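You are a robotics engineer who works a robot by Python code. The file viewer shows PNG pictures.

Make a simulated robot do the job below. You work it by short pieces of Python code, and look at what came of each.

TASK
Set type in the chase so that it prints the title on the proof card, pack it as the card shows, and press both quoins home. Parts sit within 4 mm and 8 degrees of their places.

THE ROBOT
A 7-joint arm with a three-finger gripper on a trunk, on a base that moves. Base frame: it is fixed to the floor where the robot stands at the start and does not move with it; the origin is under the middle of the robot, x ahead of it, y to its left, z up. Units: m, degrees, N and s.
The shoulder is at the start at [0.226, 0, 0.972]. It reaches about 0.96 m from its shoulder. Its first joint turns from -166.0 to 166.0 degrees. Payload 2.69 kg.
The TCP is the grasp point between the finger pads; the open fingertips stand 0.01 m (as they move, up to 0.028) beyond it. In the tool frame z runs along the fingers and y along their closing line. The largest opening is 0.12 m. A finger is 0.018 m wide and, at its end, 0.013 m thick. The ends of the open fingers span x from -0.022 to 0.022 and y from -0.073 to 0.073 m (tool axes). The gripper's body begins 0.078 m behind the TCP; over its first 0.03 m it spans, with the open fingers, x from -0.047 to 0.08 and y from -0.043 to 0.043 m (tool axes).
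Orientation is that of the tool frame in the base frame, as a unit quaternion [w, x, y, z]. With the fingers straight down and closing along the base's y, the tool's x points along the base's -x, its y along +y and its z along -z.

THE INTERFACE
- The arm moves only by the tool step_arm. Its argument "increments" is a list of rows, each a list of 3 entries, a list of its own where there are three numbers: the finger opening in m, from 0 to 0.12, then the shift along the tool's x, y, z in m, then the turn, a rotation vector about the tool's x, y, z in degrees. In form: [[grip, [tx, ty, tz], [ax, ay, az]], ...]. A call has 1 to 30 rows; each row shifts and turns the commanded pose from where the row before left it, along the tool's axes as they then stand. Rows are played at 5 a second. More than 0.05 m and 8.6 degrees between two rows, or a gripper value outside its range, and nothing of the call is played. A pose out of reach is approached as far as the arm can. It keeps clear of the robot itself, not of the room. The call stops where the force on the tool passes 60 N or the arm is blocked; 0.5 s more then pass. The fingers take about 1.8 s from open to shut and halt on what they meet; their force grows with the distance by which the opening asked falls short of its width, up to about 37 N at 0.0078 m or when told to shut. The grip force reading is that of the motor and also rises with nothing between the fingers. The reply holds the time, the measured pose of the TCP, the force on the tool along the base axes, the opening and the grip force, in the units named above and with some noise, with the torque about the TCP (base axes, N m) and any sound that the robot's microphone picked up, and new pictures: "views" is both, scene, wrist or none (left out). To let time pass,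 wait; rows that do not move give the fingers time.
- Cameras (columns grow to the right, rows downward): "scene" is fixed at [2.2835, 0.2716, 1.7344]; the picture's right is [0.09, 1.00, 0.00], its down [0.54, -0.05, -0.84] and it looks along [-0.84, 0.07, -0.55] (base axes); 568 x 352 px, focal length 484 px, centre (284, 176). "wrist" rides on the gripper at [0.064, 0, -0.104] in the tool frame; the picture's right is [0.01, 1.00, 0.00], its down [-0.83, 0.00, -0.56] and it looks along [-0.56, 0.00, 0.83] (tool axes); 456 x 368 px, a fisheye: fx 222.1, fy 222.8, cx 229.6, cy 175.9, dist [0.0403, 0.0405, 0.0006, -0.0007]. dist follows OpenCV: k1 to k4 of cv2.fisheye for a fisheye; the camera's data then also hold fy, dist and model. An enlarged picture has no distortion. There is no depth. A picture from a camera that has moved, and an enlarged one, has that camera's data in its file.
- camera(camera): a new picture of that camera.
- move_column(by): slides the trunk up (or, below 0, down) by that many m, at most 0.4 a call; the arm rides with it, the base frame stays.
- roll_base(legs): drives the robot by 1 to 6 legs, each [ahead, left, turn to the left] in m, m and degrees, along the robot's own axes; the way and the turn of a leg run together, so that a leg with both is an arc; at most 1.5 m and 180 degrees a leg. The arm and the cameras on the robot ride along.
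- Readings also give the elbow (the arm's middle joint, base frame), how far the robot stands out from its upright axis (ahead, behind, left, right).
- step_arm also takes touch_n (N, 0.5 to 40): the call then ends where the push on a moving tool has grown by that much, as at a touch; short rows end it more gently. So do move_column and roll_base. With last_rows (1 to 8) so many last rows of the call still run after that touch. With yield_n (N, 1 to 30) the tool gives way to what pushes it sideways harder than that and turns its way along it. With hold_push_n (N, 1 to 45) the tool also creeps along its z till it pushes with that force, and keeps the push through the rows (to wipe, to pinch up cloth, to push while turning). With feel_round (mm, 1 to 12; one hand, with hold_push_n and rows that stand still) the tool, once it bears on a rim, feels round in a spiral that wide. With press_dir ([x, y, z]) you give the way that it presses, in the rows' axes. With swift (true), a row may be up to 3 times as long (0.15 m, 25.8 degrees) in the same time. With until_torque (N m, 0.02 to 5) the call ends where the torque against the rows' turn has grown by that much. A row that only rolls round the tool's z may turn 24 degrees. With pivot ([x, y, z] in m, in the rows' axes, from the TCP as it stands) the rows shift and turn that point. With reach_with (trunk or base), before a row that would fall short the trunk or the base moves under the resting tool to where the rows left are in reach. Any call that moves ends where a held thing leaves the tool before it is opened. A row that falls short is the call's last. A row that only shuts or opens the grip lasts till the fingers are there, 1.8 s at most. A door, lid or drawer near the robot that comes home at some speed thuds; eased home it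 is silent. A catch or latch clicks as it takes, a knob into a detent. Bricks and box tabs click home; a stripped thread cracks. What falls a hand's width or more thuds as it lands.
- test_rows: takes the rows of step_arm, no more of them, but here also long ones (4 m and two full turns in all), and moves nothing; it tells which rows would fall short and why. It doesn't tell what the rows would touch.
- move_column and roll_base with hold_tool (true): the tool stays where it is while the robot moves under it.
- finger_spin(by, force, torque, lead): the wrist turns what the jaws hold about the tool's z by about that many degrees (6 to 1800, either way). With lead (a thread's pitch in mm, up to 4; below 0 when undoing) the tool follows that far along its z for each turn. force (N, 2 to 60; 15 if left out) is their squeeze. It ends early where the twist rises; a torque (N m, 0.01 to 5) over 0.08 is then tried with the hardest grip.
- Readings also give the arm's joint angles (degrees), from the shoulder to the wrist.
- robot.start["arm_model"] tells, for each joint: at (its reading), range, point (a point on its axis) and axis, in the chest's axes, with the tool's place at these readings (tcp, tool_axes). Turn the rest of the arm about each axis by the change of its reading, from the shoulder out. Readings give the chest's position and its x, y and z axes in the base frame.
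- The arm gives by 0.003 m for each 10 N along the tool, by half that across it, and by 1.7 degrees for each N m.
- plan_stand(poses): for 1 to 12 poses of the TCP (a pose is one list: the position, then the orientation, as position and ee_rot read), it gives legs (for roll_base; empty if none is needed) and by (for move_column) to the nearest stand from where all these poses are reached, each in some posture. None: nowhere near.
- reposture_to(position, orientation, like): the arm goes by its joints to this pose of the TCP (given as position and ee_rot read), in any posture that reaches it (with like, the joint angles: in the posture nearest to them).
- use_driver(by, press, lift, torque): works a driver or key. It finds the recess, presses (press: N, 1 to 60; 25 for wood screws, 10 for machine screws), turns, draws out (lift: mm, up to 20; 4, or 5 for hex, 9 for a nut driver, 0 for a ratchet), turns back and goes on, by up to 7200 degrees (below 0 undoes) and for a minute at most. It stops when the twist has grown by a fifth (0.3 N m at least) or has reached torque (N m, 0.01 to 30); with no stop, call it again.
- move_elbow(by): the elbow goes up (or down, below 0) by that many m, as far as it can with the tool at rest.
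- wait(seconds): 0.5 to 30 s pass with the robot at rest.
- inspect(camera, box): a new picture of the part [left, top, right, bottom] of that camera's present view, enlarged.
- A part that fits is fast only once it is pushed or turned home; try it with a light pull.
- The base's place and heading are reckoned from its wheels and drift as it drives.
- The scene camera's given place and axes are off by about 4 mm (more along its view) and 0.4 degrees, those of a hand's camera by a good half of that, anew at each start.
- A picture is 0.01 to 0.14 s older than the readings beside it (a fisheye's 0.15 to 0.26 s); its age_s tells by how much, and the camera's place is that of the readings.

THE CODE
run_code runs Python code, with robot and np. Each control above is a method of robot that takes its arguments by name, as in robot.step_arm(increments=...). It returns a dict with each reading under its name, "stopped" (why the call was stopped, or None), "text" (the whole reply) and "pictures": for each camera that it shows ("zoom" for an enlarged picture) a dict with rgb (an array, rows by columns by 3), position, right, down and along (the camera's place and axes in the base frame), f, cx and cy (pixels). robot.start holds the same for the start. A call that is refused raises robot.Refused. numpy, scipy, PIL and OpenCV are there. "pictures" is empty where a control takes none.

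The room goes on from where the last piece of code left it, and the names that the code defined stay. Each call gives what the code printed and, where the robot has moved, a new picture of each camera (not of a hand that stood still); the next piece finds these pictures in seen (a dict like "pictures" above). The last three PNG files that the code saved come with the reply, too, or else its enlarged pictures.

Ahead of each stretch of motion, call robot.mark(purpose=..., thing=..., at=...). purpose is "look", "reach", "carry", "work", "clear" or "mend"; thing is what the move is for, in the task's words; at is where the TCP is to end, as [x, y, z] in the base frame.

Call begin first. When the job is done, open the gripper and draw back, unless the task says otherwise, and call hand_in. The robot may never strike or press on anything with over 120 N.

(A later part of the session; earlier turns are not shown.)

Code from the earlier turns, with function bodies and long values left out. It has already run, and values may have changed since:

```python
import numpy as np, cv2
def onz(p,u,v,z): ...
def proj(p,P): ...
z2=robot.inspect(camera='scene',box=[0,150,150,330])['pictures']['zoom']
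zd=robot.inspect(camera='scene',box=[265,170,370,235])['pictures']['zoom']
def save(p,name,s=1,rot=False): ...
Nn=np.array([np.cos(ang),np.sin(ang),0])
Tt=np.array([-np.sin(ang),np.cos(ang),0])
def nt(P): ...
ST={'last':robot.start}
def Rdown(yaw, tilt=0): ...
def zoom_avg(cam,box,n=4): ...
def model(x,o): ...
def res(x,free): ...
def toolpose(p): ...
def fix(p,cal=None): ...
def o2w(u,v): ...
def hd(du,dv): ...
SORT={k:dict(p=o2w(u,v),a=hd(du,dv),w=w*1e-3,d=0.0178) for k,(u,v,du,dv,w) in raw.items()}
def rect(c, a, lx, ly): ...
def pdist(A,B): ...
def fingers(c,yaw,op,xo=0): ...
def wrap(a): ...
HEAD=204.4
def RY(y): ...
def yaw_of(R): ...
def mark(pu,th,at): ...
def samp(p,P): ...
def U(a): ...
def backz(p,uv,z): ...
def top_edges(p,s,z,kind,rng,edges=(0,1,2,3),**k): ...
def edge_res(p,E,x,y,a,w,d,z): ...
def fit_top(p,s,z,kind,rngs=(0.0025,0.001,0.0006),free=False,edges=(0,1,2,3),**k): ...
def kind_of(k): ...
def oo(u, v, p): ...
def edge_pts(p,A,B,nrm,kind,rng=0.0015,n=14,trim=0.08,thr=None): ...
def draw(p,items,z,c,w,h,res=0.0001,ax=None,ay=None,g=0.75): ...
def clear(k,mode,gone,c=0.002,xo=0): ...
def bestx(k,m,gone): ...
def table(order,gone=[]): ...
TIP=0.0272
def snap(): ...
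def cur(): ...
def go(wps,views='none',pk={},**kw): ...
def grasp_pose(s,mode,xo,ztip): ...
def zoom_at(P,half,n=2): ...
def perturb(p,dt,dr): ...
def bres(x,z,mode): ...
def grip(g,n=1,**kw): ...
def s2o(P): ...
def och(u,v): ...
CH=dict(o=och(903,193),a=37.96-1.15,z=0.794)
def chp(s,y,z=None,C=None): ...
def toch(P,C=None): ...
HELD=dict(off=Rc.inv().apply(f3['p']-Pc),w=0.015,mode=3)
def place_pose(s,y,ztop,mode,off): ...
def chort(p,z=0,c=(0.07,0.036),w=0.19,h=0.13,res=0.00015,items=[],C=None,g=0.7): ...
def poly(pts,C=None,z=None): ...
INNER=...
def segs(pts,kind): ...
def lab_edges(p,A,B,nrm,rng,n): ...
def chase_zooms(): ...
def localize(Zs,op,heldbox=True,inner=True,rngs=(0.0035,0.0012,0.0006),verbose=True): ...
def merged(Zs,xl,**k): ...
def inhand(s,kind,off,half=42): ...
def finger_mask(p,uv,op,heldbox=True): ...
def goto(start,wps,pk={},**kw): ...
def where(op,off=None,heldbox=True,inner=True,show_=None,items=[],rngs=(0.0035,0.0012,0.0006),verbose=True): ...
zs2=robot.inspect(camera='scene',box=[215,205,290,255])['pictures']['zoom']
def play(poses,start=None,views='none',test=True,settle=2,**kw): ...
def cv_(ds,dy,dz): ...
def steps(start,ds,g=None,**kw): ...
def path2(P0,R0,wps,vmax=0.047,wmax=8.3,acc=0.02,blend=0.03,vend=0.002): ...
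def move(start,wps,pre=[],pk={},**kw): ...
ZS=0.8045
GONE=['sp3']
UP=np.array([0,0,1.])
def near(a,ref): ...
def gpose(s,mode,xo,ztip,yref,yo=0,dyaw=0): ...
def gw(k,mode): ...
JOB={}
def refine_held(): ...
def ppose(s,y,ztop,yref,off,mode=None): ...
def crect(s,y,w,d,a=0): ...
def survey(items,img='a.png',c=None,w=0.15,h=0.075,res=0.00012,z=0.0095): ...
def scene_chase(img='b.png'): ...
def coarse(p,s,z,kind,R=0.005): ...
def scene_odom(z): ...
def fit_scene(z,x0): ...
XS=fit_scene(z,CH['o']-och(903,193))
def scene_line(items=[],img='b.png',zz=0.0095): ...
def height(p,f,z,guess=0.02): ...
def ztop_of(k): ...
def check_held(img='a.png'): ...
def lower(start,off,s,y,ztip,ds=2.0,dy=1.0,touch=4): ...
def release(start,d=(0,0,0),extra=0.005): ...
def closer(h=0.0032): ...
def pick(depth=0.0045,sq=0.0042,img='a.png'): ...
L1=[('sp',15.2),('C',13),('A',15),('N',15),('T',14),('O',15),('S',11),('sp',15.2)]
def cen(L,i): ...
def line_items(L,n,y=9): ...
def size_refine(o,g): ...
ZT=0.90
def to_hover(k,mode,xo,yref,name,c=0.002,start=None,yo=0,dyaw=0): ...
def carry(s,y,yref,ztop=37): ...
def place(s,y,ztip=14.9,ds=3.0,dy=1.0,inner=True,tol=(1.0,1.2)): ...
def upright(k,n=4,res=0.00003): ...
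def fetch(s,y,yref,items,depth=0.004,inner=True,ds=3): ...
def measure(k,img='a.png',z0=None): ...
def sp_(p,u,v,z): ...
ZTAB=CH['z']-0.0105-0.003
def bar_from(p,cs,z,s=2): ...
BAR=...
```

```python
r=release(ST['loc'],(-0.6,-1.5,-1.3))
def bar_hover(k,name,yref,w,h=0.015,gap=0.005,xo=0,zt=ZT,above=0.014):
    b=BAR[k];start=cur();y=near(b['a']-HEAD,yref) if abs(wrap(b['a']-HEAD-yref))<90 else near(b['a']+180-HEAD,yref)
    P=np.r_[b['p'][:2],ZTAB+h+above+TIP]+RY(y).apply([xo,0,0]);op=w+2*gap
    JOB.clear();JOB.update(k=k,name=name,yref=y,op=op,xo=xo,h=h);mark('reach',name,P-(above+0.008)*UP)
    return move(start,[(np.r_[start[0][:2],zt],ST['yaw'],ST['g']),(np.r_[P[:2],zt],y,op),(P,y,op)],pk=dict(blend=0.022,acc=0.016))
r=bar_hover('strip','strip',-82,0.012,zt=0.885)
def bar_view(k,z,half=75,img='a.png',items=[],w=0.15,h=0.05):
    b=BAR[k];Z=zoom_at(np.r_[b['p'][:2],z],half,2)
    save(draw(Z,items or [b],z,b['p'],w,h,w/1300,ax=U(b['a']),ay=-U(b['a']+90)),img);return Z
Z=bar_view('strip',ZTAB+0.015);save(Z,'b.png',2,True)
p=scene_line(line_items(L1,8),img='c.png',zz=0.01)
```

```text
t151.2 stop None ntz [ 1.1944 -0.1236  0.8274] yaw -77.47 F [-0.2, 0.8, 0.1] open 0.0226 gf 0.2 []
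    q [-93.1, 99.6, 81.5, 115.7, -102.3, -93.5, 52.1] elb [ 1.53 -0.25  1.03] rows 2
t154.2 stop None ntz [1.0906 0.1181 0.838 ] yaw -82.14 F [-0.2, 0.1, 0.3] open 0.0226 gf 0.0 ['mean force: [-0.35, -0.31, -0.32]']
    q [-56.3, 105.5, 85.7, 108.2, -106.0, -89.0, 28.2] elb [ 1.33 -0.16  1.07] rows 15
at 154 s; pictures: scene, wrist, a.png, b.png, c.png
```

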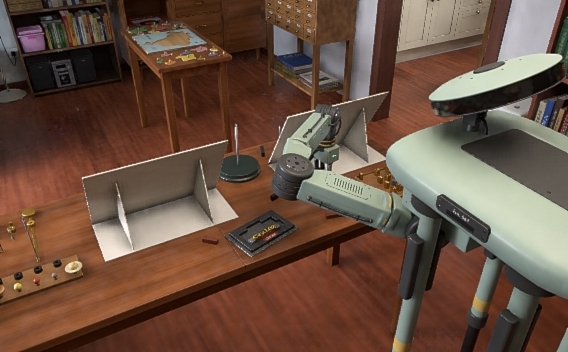

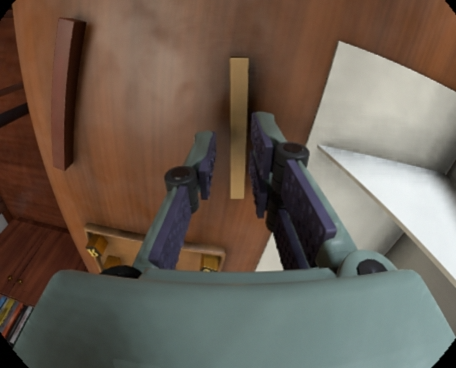

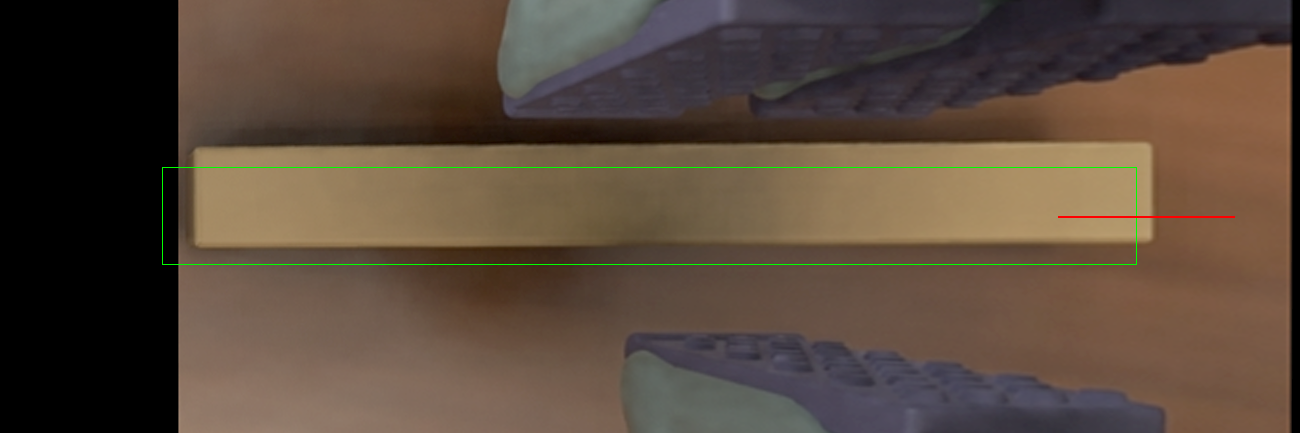

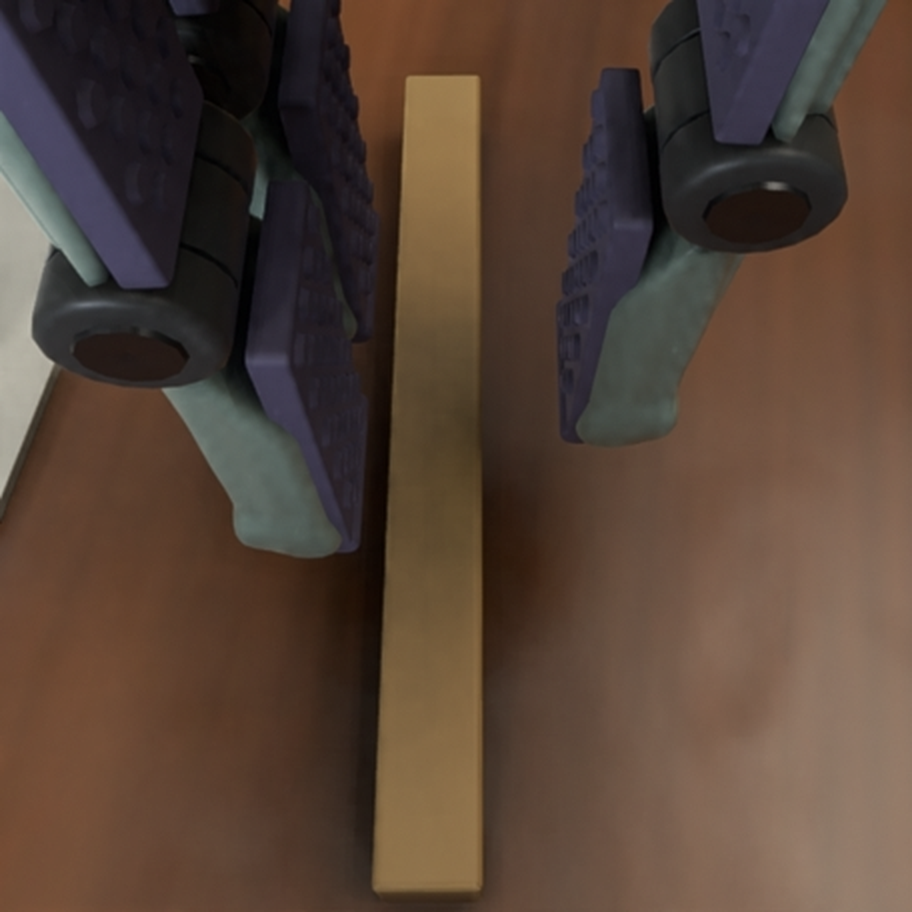

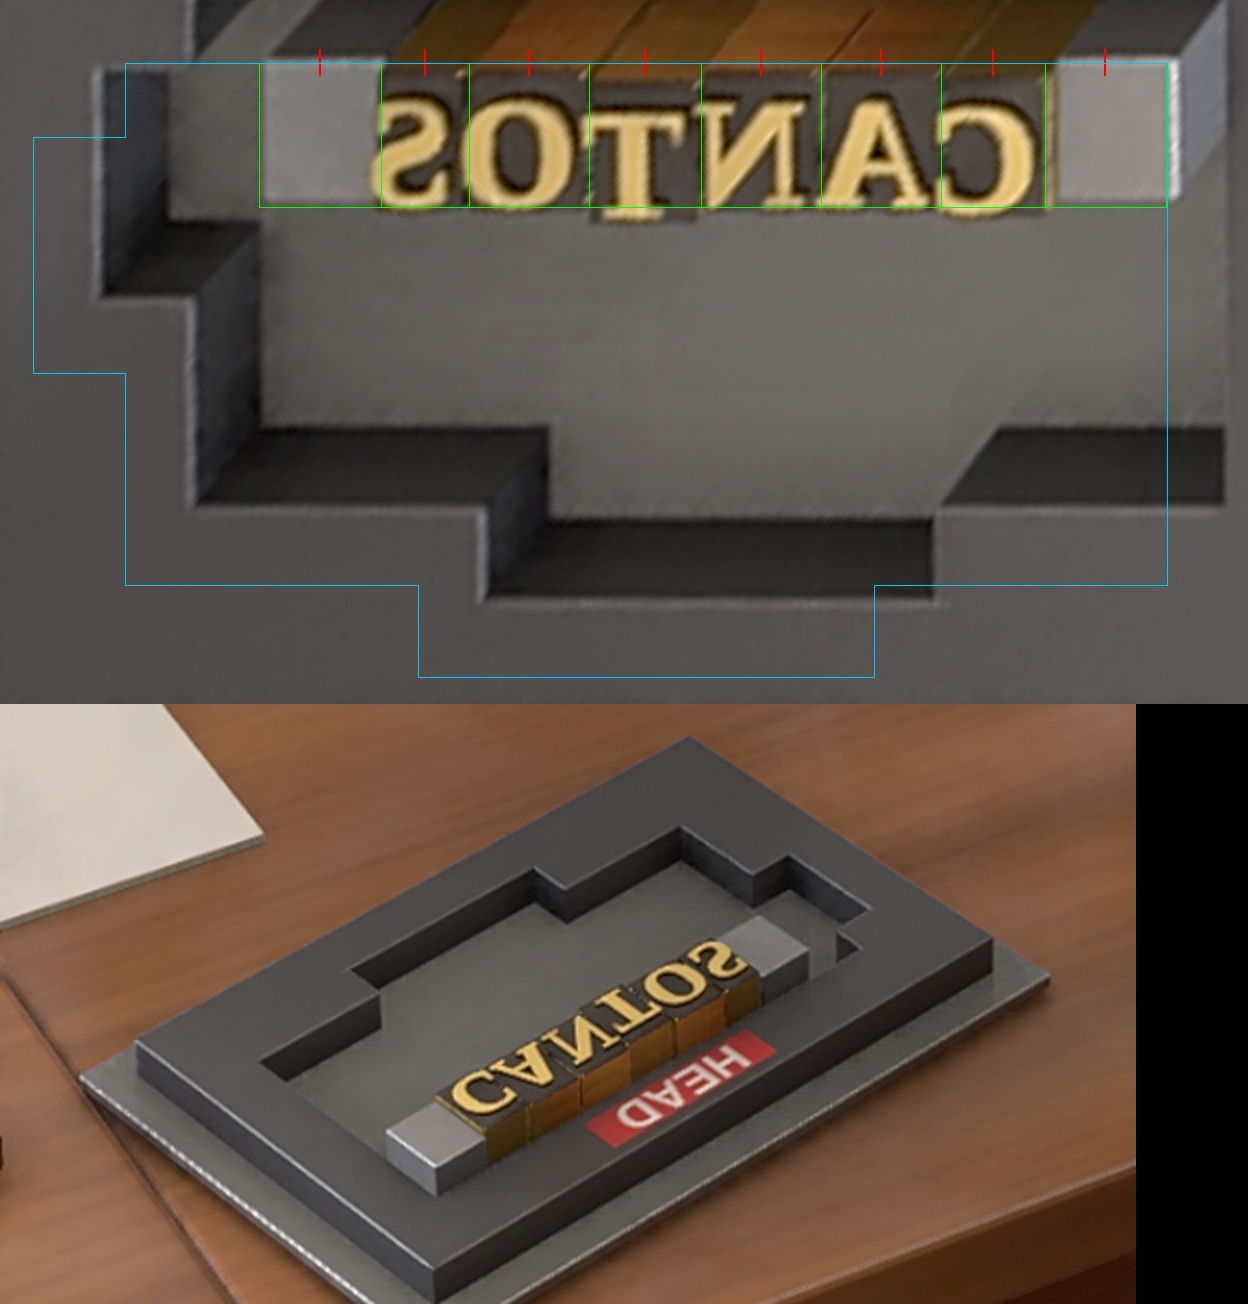

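```python
def fit_bar(Z,b,z,kind,L=None,rngs=(0.004,0.0015,0.0006)):
    f=fit_top(Z,dict(b,p=np.r_[b['p'][:2],z]),z,kind,rngs=rngs,free=True,n=20)
    if L:
        cz=Z['position'][2];z2=cz-(cz-z)*L/f['d'];o=np.array(Z['position']);k=(cz-z2)/(cz-z)
        f=dict(f,p=o+(f['p']-o)*k,d=f['d']*k,w=f['w']*k)
    print('bar',nt(f['p']).round(4),'a %.2f d %.2f w %.2f'%(f['a'],f['d']*1e3,f['w']*1e3),f['n'],round(f['mad'],2));return f
Z=zoom_at(BAR['strip']['p'],85,2)
f=fit_bar(Z,dict(BAR['strip'],d=0.111,p=BAR['strip']['p']+0.0026*U(122.4)+0.0025*U(212.4)),ZTAB+0.015,'light',L=0.1126)
def bar_pick(f,depth,w,xo=0,sq=0.005):
    start=cur();y=JOB['yref']+((f['a']-HEAD-JOB['yref']+90)%180-90);R=RY(y)
    P=f['p']+(TIP-depth)*UP+R.apply([xo,0,0]);h=(start[0]-P)[2];mark('reach',JOB['name'],P)
    hs=list(np.linspace(h-0.002,0.003,int(np.ceil((h-0.005)/0.005))+1))+[0.0006,0]
    r=play([(P+a*UP,R,JOB['op']) for a in hs],start=start,settle=1,touch_n=4);ST['yaw']=y
    if r['stopped']: return False
    r=grip(w-sq,2);HELD.clear();HELD.update(k=JOB['k'],g=w-sq,open=r['opening'],off=np.array([-xo,0,TIP-depth]),d=f['d'],w=f['w']);return True
def bar_inhand(kind,half=85,L=None,img='a.png'):
    P,R=cur();c=P+R.apply(HELD['off']);Z=zoom_at(c,half,2);a=yaw_of(R)+HEAD
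    f=fit_bar(Z,dict(p=c,a=a,d=HELD['d'],w=HELD['w']),c[2],kind,L=L,rngs=(0.0025,0.001,0.0006))
    o=R.inv().apply(f['p']-P);print('   in hand',(o*1e3).round(2),'da %.2f'%(f['a']-a))
    save(draw(Z,[f],f['p'][2],f['p'],max(0.06,HELD['d']+0.03),0.04,max(0.06,HELD['d']+0.03)/1300,ax=U(a),ay=-U(a+90)),img);return o,f['a']-a
if bar_pick(f,0.009,0.012):
    o,da=bar_inhand('light',L=0.1126)
    HELD.update(off=np.array([o[0],0,o[2]]),mode=2,da=da)
    if abs(HELD['open']-0.012)<0.001:
        r=carry(56.5+2.5,42,-77,ztop=24)
        o,da=bar_inhand('light',L=0.1126)
        HB=([-0.06,-0.007,0.016],[0.06,0.007,0.036])
        where(HELD['open'],HELD['off'],heldbox=HB);survey(line_items(L1,8),'b.png',z=0.01)
```

```text
bar [1.0859 0.1208 0.7945] a 122.71 d 112.60 w 11.72 [20, 20, 20, 19] 0.01
t156.2 stop None ntz [1.0852 0.1207 0.8149] yaw -81.61 F [0.2, 0.0, 1.3] open 0.0226 gf 0.0 []
    q [-55.1, 104.0, 88.5, 107.8, -103.9, -87.4, 27.4] elb [ 1.32 -0.15  1.06] rows 9
t157.2 stop None F [0.3, -0.1, -0.7] T [-0.02, 0.0, -0.02] open 0.0121 gf 21.6 []
bar [1.0855 0.1198 0.7967] a 122.71 d 112.60 w 11.62 [20, 20, 0, 17] 0.05
   in hand [ 0.94 -0.07 18.2 ] da -0.07
t160.7 stop None ntz [ 1.1719 -0.179   0.8385] yaw -77.86 F [-0.1, 0.1, 0.0] open 0.0121 gf 22.1 ['mean force: [-0.17, 0.33, -0.56]']
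    q [-91.8, 99.1, 81.7, 105.2, -100.9, -95.5, 61.6] elb [ 1.52 -0.25  1.03] rows 17
bar [ 1.1718 -0.1797  0.8203] a 126.49 d 112.60 w 11.06 [20, 19, 0, 19] 0.05
   in hand [ 0.63  0.16 18.2 ] da -0.04
loc: tcp corr [-1.22  0.62 -1.4 ] rot [0.08 0.11 0.07] n 219 mad 0.10 
   tcp in chase [58.23 42.82 41.33] yaw 179.80 tilt [-0.23  0.02] held top [57.34 42.88 23.12]
at 161 s; pictures: scene, wrist, a.png, b.png
```

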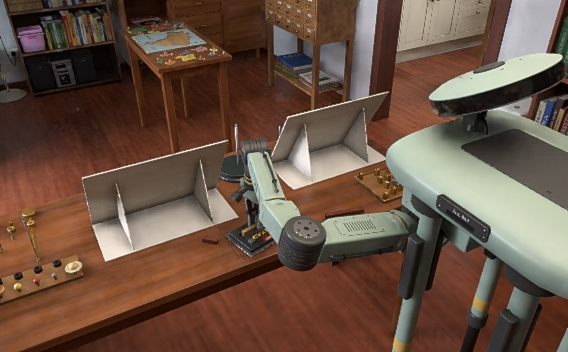

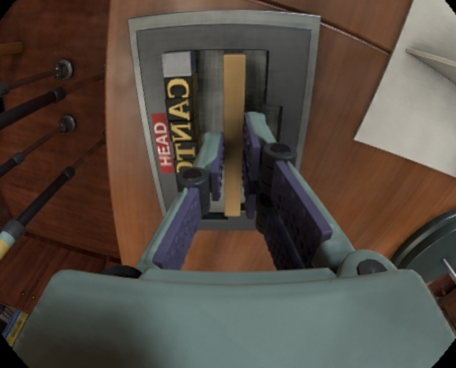

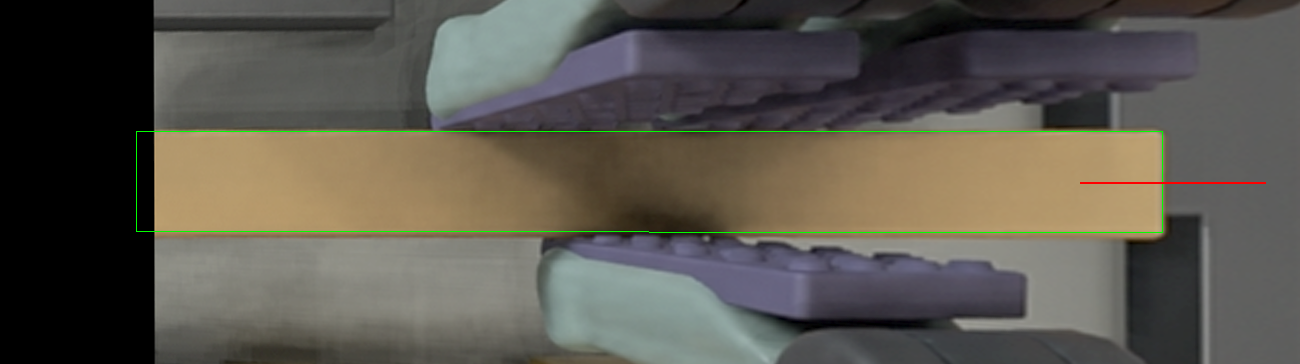

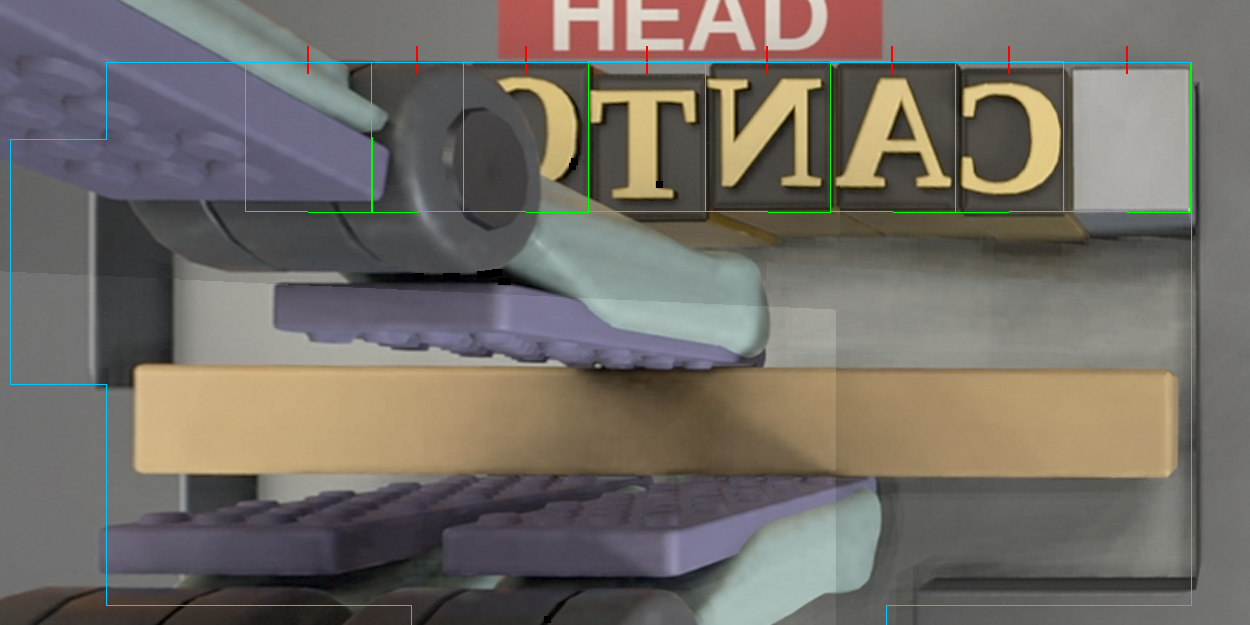

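```python
HELD['off']=np.array([0.0004,0,0.0182])
r=lower(ST['loc'],HELD['off'],56.4,41.6,5.4-9.0,ds=1.8,dy=0.2)
Pn,Rn=where(HELD['open'],HELD['off'],heldbox=HB);survey(line_items(L1,8),'b.png',z=0.0048)
```

```text
t162.7 stop None ntz [ 1.1728 -0.1797  0.82  ] yaw -77.69 F [0.6, 0.1, 0.8] open 0.0121 gf 21.9 ['mean force: [0.16, -0.02, 0.37]']
    q [-91.9, 97.6, 83.2, 105.9, -99.1, -94.6, 61.1] elb [ 1.53 -0.25  1.02] rows 9
loc: tcp corr [-0.96  0.77 -0.39] rot [-0.02  0.14  0.14] n 211 mad 0.08 
   tcp in chase [57.61 42.22 23.8 ] yaw -179.96 tilt [ 0.05 -0.  ] held top [57.2  42.21  5.6 ]
at 163 s; pictures: scene, wrist, b.png
```

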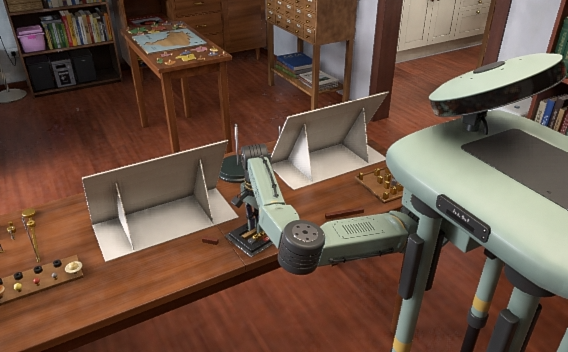

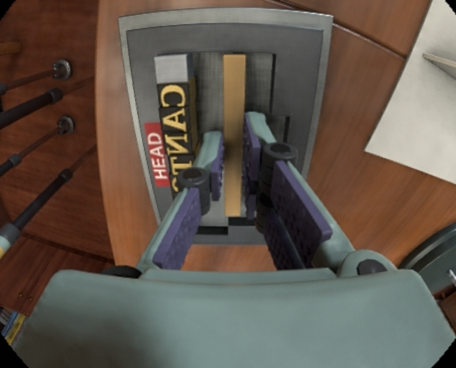

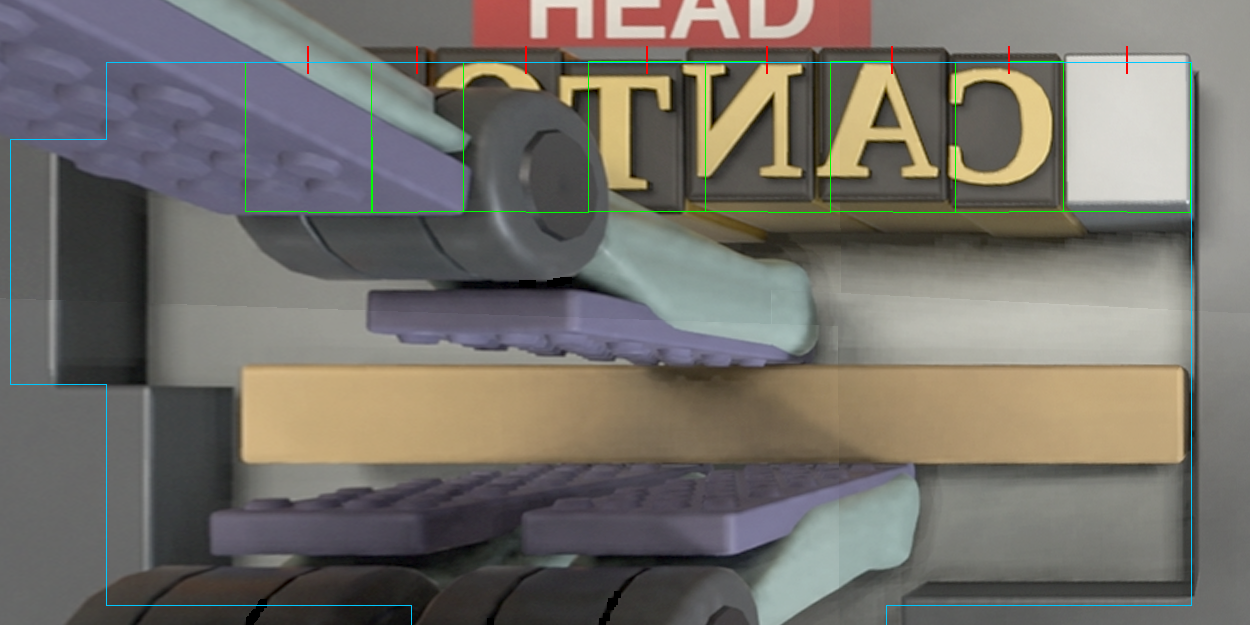

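```python
r=release(ST['loc'],(-0.5,-1.0,-0.8),extra=0.0045)
P1=ST['loc'][0]+cv_(-0.5,-1.0,-0.8);R=RY(ST['yaw']);g=HELD['open']+0.0045
def tcp(s,y,z): return chp(s*1e-3,y*1e-3,CH['z']+z*1e-3)
mark('work','strip',tcp(63,43.5,20.5))
poses=[(P1+0.004*UP,R,g),(P1+0.011*UP,R,g),(tcp(57.5,42,39),R,g),(tcp(60,50,39.5),R,0.008),(tcp(62.5,59,38),R,0.0005),(tcp(63,62,36),R,0.0005)]
r=play(poses,start=(P1,ST['loc'][1]),settle=2)
Pn,Rn=where(0.001,heldbox=False);survey(line_items(L1,8),'b.png',z=0.0045,c=(0.068,0.04),h=0.09)
Z=zoom_at(Pn-0.027*UP,50);save(Z,'a.png',1.5,True)
```

```text
t163.4 stop None ntz [ 1.1741 -0.1817  0.8195] yaw -77.67 F [0.3, -0.1, -0.3] open 0.0165 gf 0.0 []
    q [-92.1, 97.5, 83.2, 106.1, -99.0, -94.5, 61.2] elb [ 1.53 -0.25  1.02] rows 2
t165.1 stop None ntz [ 1.1524 -0.1787  0.8315] yaw -77.65 F [1.2, -0.1, 0.1] open 0.0 gf 30.1 ['mean force: [0.0, 0.3, 0.3]']
    q [-88.6, 98.6, 82.9, 102.2, -99.8, -95.2, 61.4] elb [ 1.51 -0.24  1.03] rows 8
loc: tcp corr [-0.59  0.84 -0.78] rot [ 0.3  -0.52  0.05] n 196 mad 0.09 
   tcp in chase [63.35 62.   34.87] yaw 179.99 tilt [0.64 0.22]
at 165 s; pictures: scene, wrist, b.png, a.png
```

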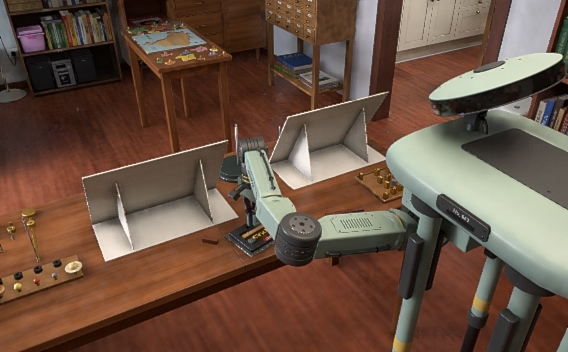

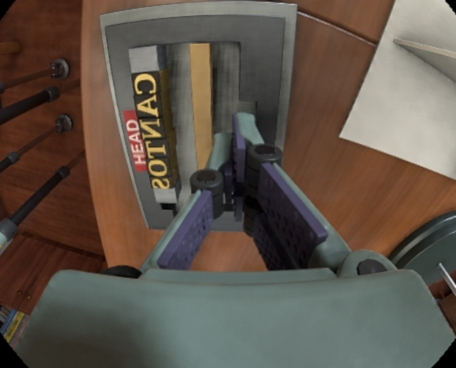

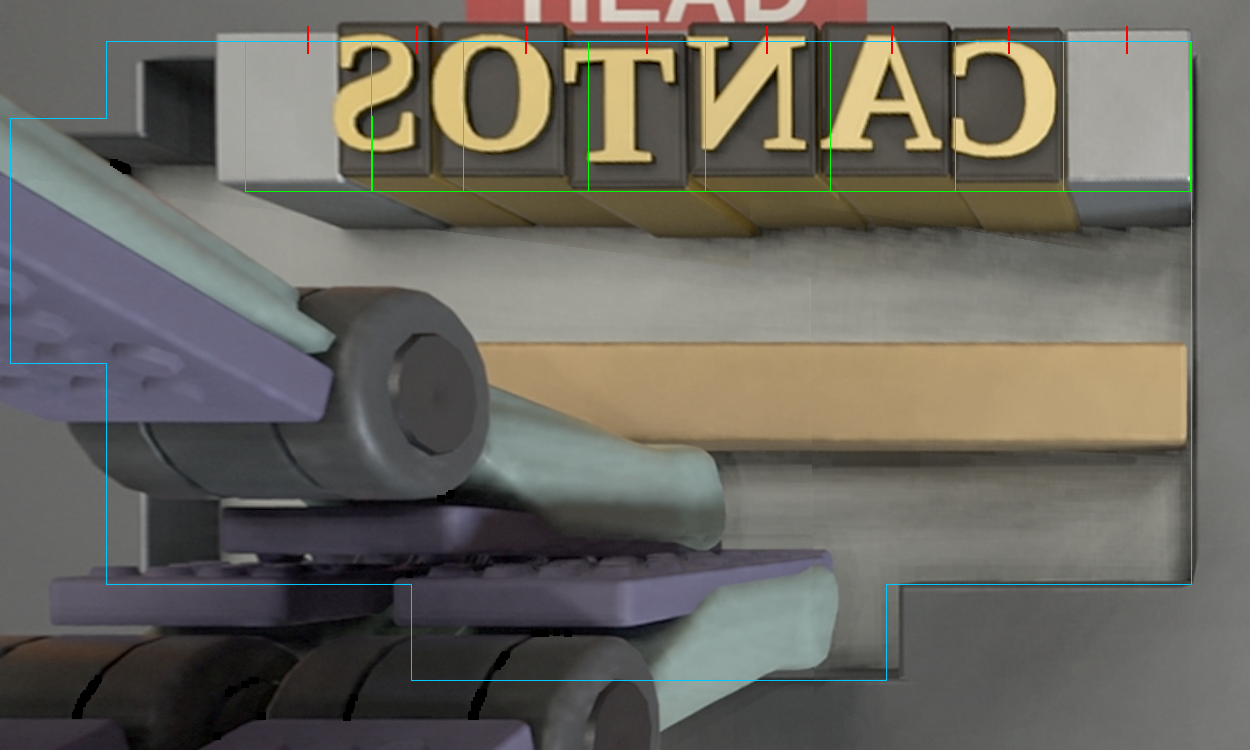

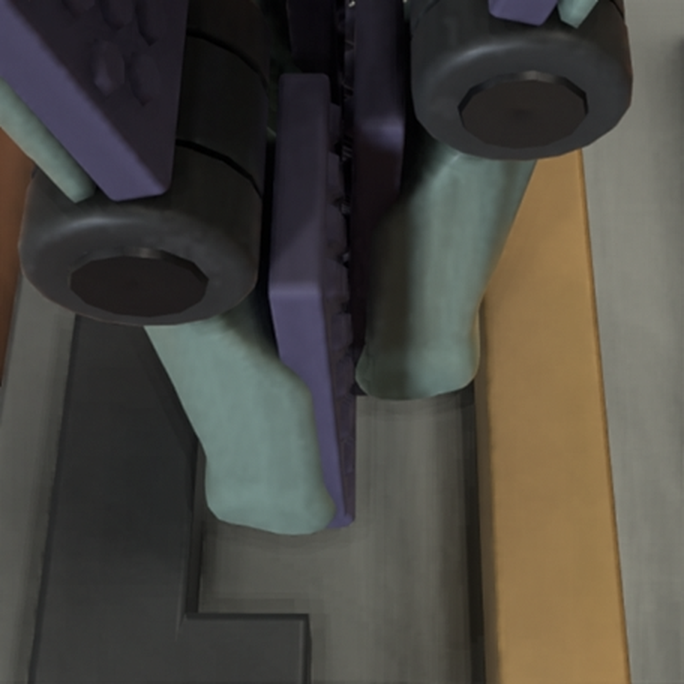

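```python
R=RY(ST['yaw']);g=0.0005
mark('work','strip',tcp(60.5,42.8,21.5))
poses=[(tcp(63.3,62.4,z),R,g) for z in(32,27.5,23.5,21.5)]+[(tcp(s,y,21.5),R,g) for s,y in[(63.3,60),(63,56),(62.5,52),(61.8,48),(61.2,45.5),(61,44.3),(60.8,43.3),(60.6,42.4),(60.5,41.6),(60.4,40.8)]]
r=play(poses,start=(Pn,Rn),settle=2,touch_n=5)
Pn,Rn=where(0.001,heldbox=False);survey(line_items(L1,8)+[crect(56.6,24,113,12)],'b.png',z=0.0045,c=(0.068,0.04),h=0.09)
```

```text
t168.5 stop None ntz [ 1.1736 -0.1769  0.8185] yaw -77.62 F [-0.9, 0.0, 0.5] open 0.0 gf 29.7 ['mean force: [-0.65, -0.84, -0.26]']
    q [-92.3, 98.3, 83.4, 106.5, -99.8, -93.6, 60.9] elb [ 1.53 -0.25  1.03] rows 16
loc: tcp corr [-1.17  1.27 -0.64] rot [ 0.09 -0.18  0.19] n 216 mad 0.10 
   tcp in chase [59.92 41.37 22.07] yaw -179.85 tilt [-0.26 -0.01]
at 169 s; pictures: scene, wrist, b.png
```

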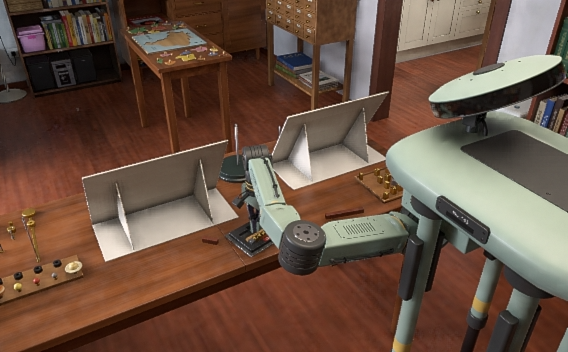

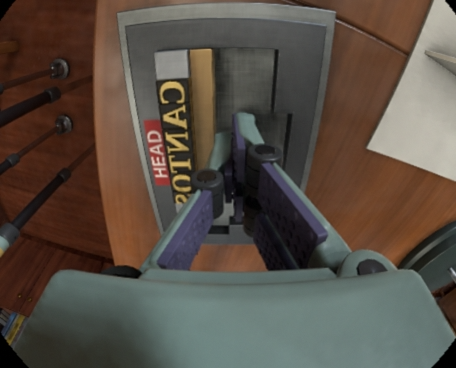

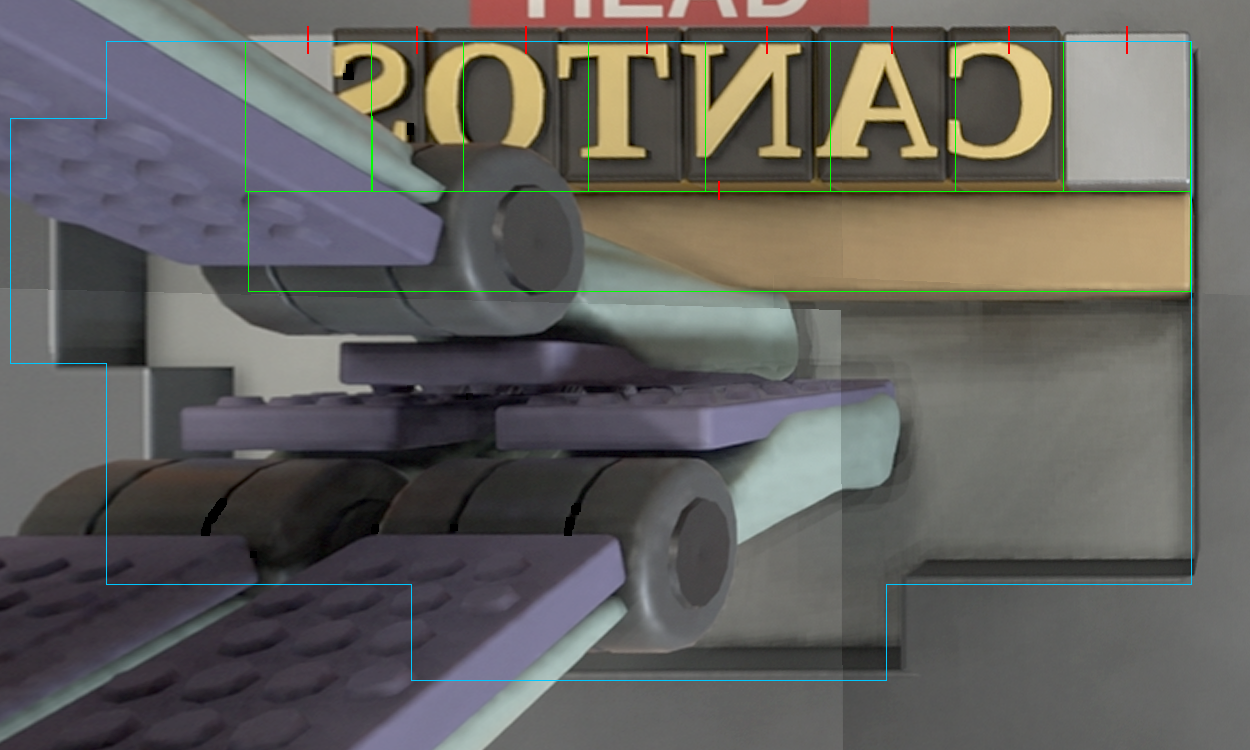

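```python
ZTAB=0.780
mark('clear','strip',tcp(60,45,45))
R=RY(ST['yaw']);P2=tcp(60,44.5,25);pre=[(P2,R,0.0005)]
def bar_hover(k,name,yref,w,h=0.015,gap=0.005,xo=0,zt=ZT,above=0.014,start=None,pre=[]):
    b=BAR[k];start=start or cur();y=yref+((b['a']-HEAD-yref+90)%180-90)
    P=np.r_[b['p'][:2],ZTAB+h+above+TIP]+RY(y).apply([xo,0,0]);op=w+2*gap
    JOB.clear();JOB.update(k=k,name=name,yref=y,op=op,xo=xo,h=h);mark('reach',name,P-(above+0.005)*UP)
    p0=pre[-1][0] if pre else start[0]
    return move(start,[(np.r_[p0[:2],zt],ST['yaw'],ST['g']),(np.r_[P[:2],zt],y,op),(P,y,op)],pre=pre,pk=dict(blend=0.022,acc=0.016))
BAR['long']['p']=BAR['long']['p']-0.0035*Nn+0.003*Tt
r=bar_hover('long','long stick',-105,0.014,zt=0.875,start=(Pn,Rn),pre=pre)
Z=zoom_at(np.r_[BAR['long']['p'][:2],ZTAB+0.015],100,2);b=BAR['long']
save(draw(Z,[b],ZTAB+0.015,b['p'],0.16,0.05,0.16/1300,ax=U(b['a']),ay=-U(b['a']+90)),'a.png')
p=scene_line(line_items(L1,8),img='c.png',zz=0.0045)
```

```text
t172.0 stop None ntz [1.2314 0.1068 0.8357] yaw -105.45 F [-0.7, 0.5, -0.3] open 0.024 gf 0.1 ['mean force: [-0.1, -0.53, 0.1]']
    q [-72.3, 104.7, 77.2, 134.9, -108.9, -88.5, 39.7] elb [ 1.41 -0.21  1.07] rows 17
at 172 s; pictures: scene, wrist, a.png, c.png
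```

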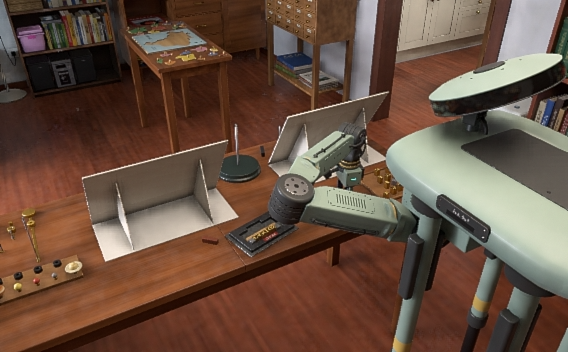

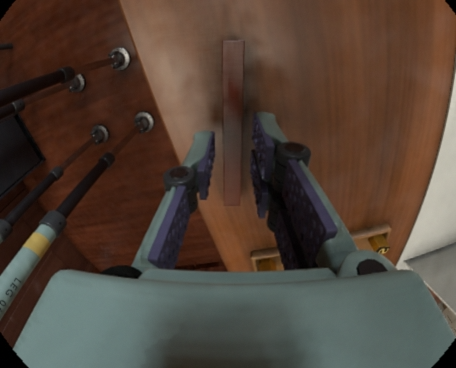

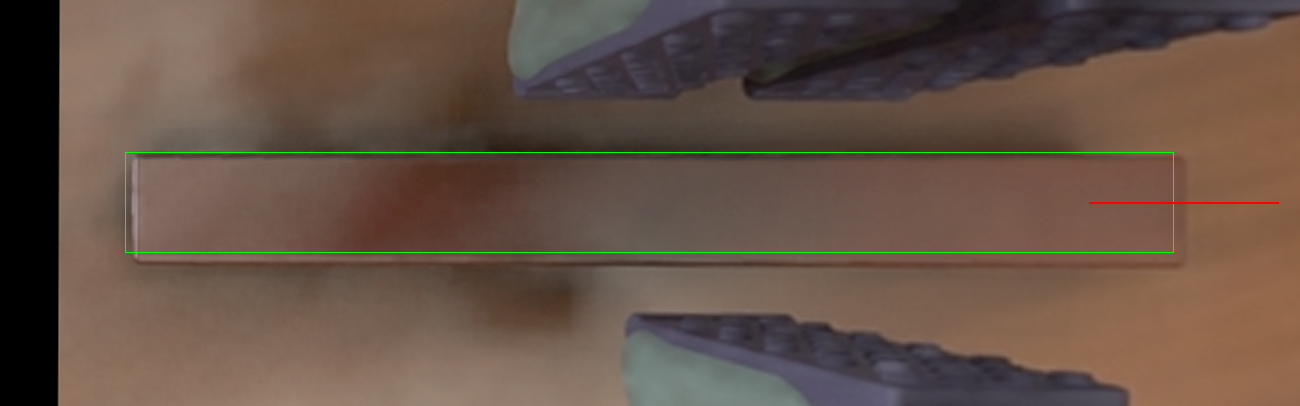

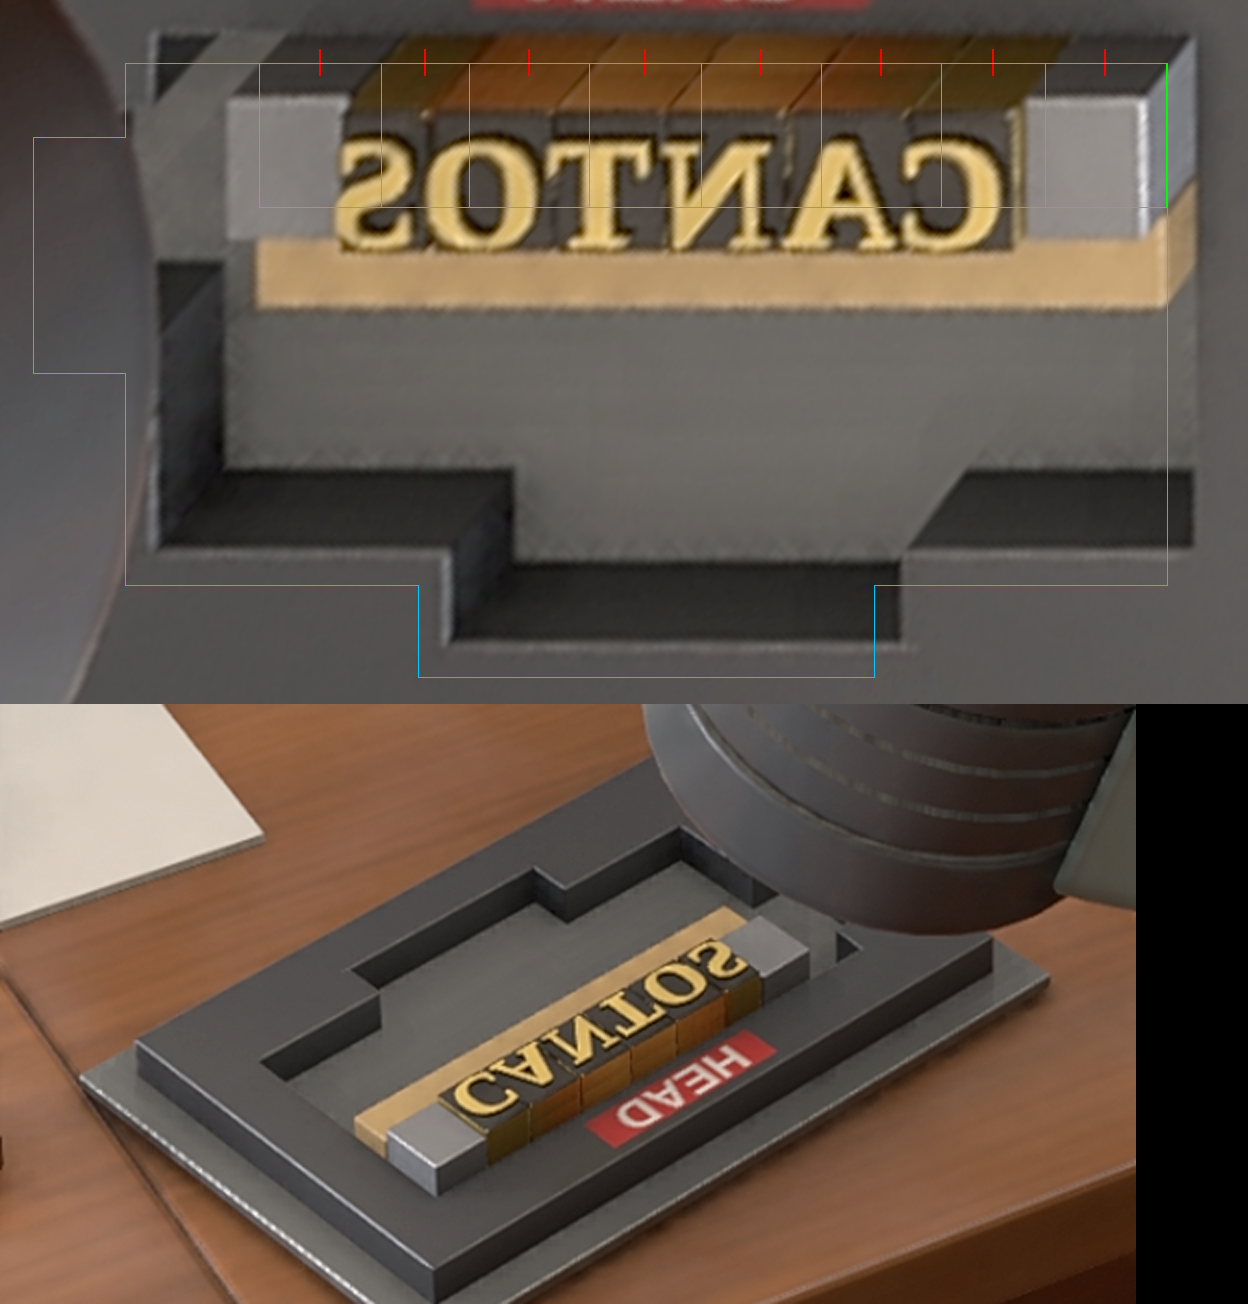

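```python
b=BAR['long'];f=dict(b,p=np.r_[b['p'][:2],0.795]+0.00115*U(b['a'])-0.0008*U(b['a']+90),a=b['a']-0.16,d=0.1296,w=0.014)
o=np.array(Z['position']);k=0.129/0.1296;f.update(p=o+(f['p']-o)*k,d=0.129);print(f['p'])
def bar_view_hand(img='a.png',n=2):
    P,R=cur();c=P+R.apply(HELD['off']);a=yaw_of(R)+HEAD;L=HELD['d']
    Zs=[zoom_at(c+R.apply([x,0,0]),45,n) for x in(L/2,-L/2)]
    s=dict(p=c,a=a,d=L,w=HELD['w'])
    ims=[draw(Zz,[s],c[2],c+R.apply([x,0,0]),0.03,0.03,0.00005,ax=U(a),ay=-U(a+90)) for Zz,x in zip(Zs,(L/2,-L/2))]
    save(np.hstack(ims),img)
if bar_pick(f,0.0052,0.014):
    HELD.update(mode=2,da=0)
    if abs(HELD['open']-0.014)<0.001:
        r=carry(65.1,56,-77,ztop=23)
        bar_view_hand()
        HB=([-0.068,-0.008,0.02],[0.068,0.008,0.04])
        where(HELD['open'],HELD['off'],heldbox=HB,inner=(1,2,3,4,5,7,8,9,11));survey([],'b.png',z=0.0,c=(0.068,0.045),h=0.08)
```

```text
[1.07715723 0.6058432  0.79567124]
t173.6 stop None ntz [1.2318 0.107  0.8184] yaw -104.84 F [-0.2, 0.2, -0.5] open 0.024 gf 0.0 []
    q [-71.9, 103.4, 80.0, 135.3, -106.7, -87.6, 39.0] elb [ 1.41 -0.21  1.06] rows 7
t174.6 stop None F [0.1, -0.1, -0.4] T [0.01, 0.0, -0.01] open 0.014 gf 19.8 []
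t178.1 stop None ntz [ 1.1553 -0.1777  0.8392] yaw -77.98 F [0.5, 0.3, 0.1] open 0.014 gf 20.1 ['mean force: [0.07, -0.21, -0.35]']
    q [-89.2, 98.6, 81.3, 102.7, -100.3, -96.4, 61.5] elb [ 1.51 -0.25  1.03] rows 17
loc: tcp corr [-0.41 -0.65  0.39] rot [ 0.27 -0.12  0.08] n 183 mad 0.06 
   tcp in chase [63.9  57.45 43.77] yaw 179.70 tilt [-0.02  0.15] held top [63.95 57.42 21.77]
at 178 s; pictures: scene, wrist, a.png, b.png
```

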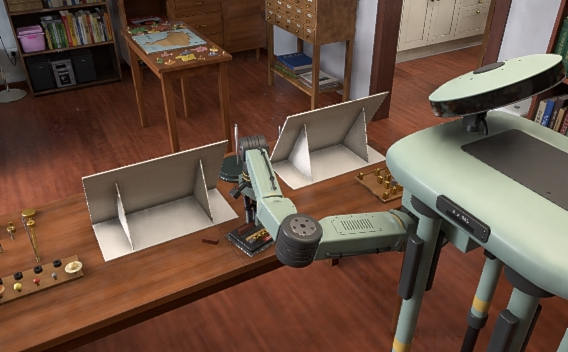

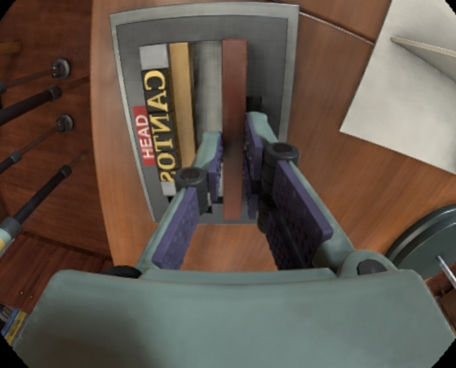

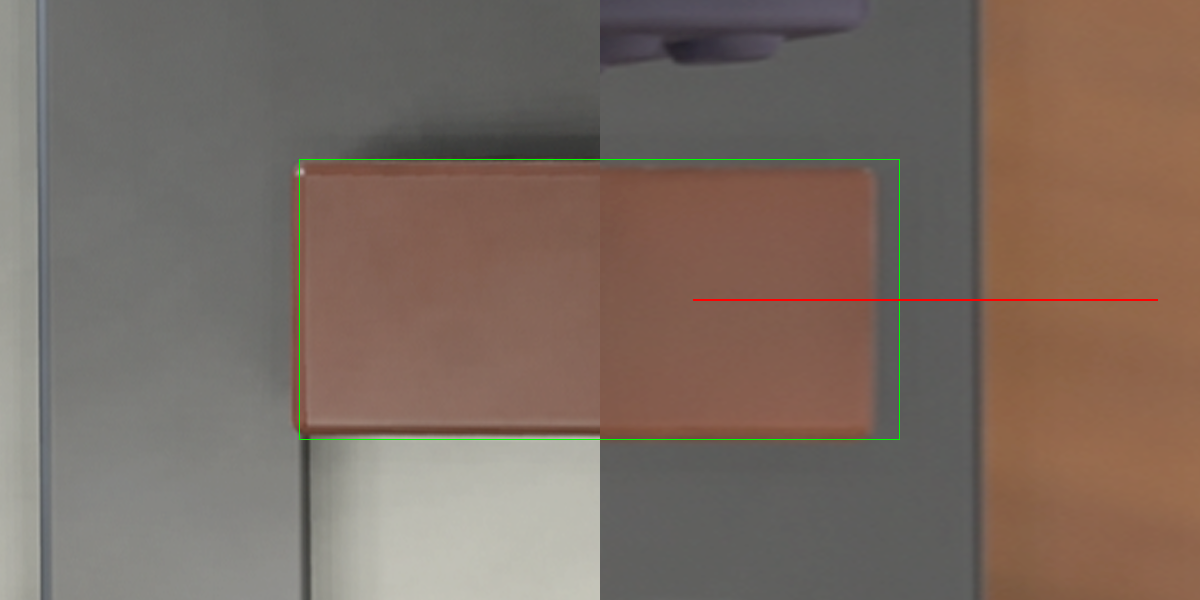

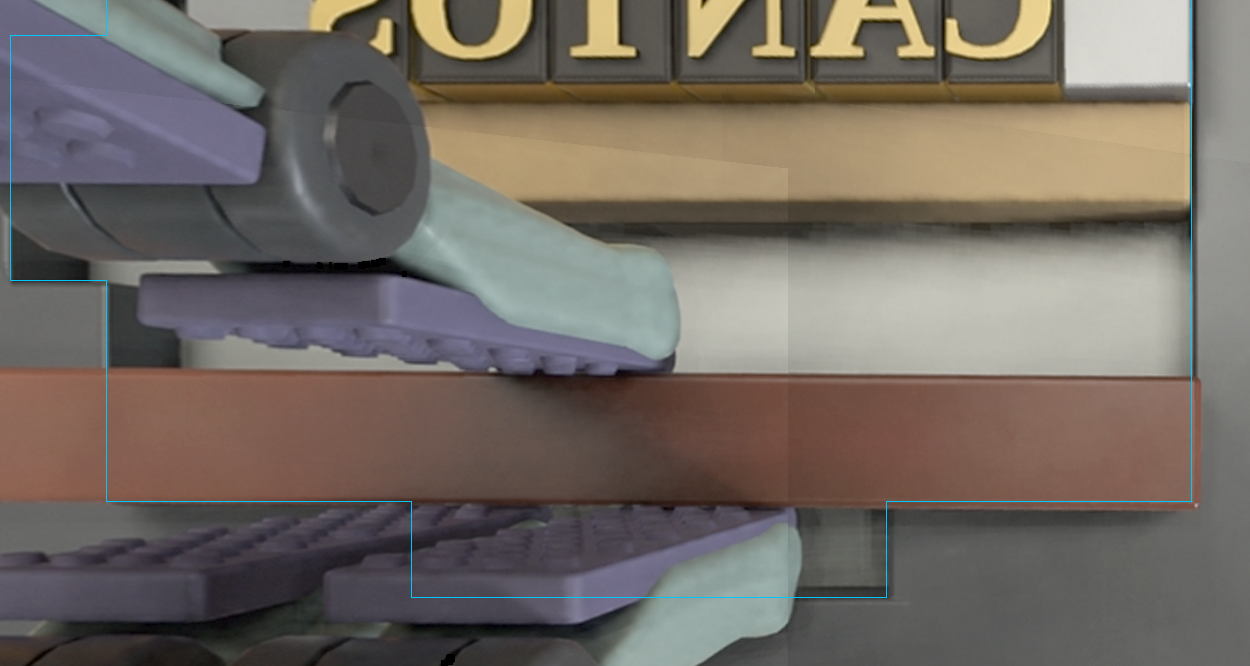

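```python
Pn,Rn=ST['loc'];R=RY(CH['a']+90-HEAD);HELD['off']=np.array([0,0,0.0225])
T0=toch(Pn)*1e3;s1=T0[0]+1.55
mark('carry','long stick',tcp(s1,58,29.5))
r=play([(tcp(s1+0.2,56.4,42.8),R,HELD['g']),(tcp(s1,56.3,40.6),R,HELD['g']),(tcp(s1,56.3,39.6),R,HELD['g'])],start=(Pn,Rn),touch_n=2.5)
INN=(1,2,3,4,5,7,8,9,11)
Pn,Rn=where(HELD['open'],HELD['off'],heldbox=HB,inner=INN);survey([],'b.png',z=0.0,c=(0.068,0.045),h=0.08)
def endview(img='a.png'):
    Z=zoom_at(chp(0,0.052),36,3);xl=ST['xl'];save(chort(perturb(Z,xl[:3],xl[3:]),z=0.002,c=(0.003,0.053),w=0.024,h=0.032,res=0.00004,items=[poly(INNER)]),img)
endview()
```

```text
t179.3 stop None ntz [ 1.159  -0.1734  0.8353] yaw -77.35 F [0.2, 0.2, -0.7] open 0.014 gf 20.2 ['mean force: [0.4, 0.1, -0.2]']
    q [-89.3, 98.3, 81.6, 103.4, -100.0, -96.1, 60.6] elb [ 1.5  -0.25  1.03] rows 5
loc: tcp corr [-1.63  2.23 -0.37] rot [ 0.19  0.07 -0.03] n 186 mad 0.05 
   tcp in chase [66.06 55.87 39.14] yaw -179.79 tilt [-0.11  0.17] held top [66.14 55.86 16.64]
at 179 s; pictures: scene, wrist, b.png, a.png
```

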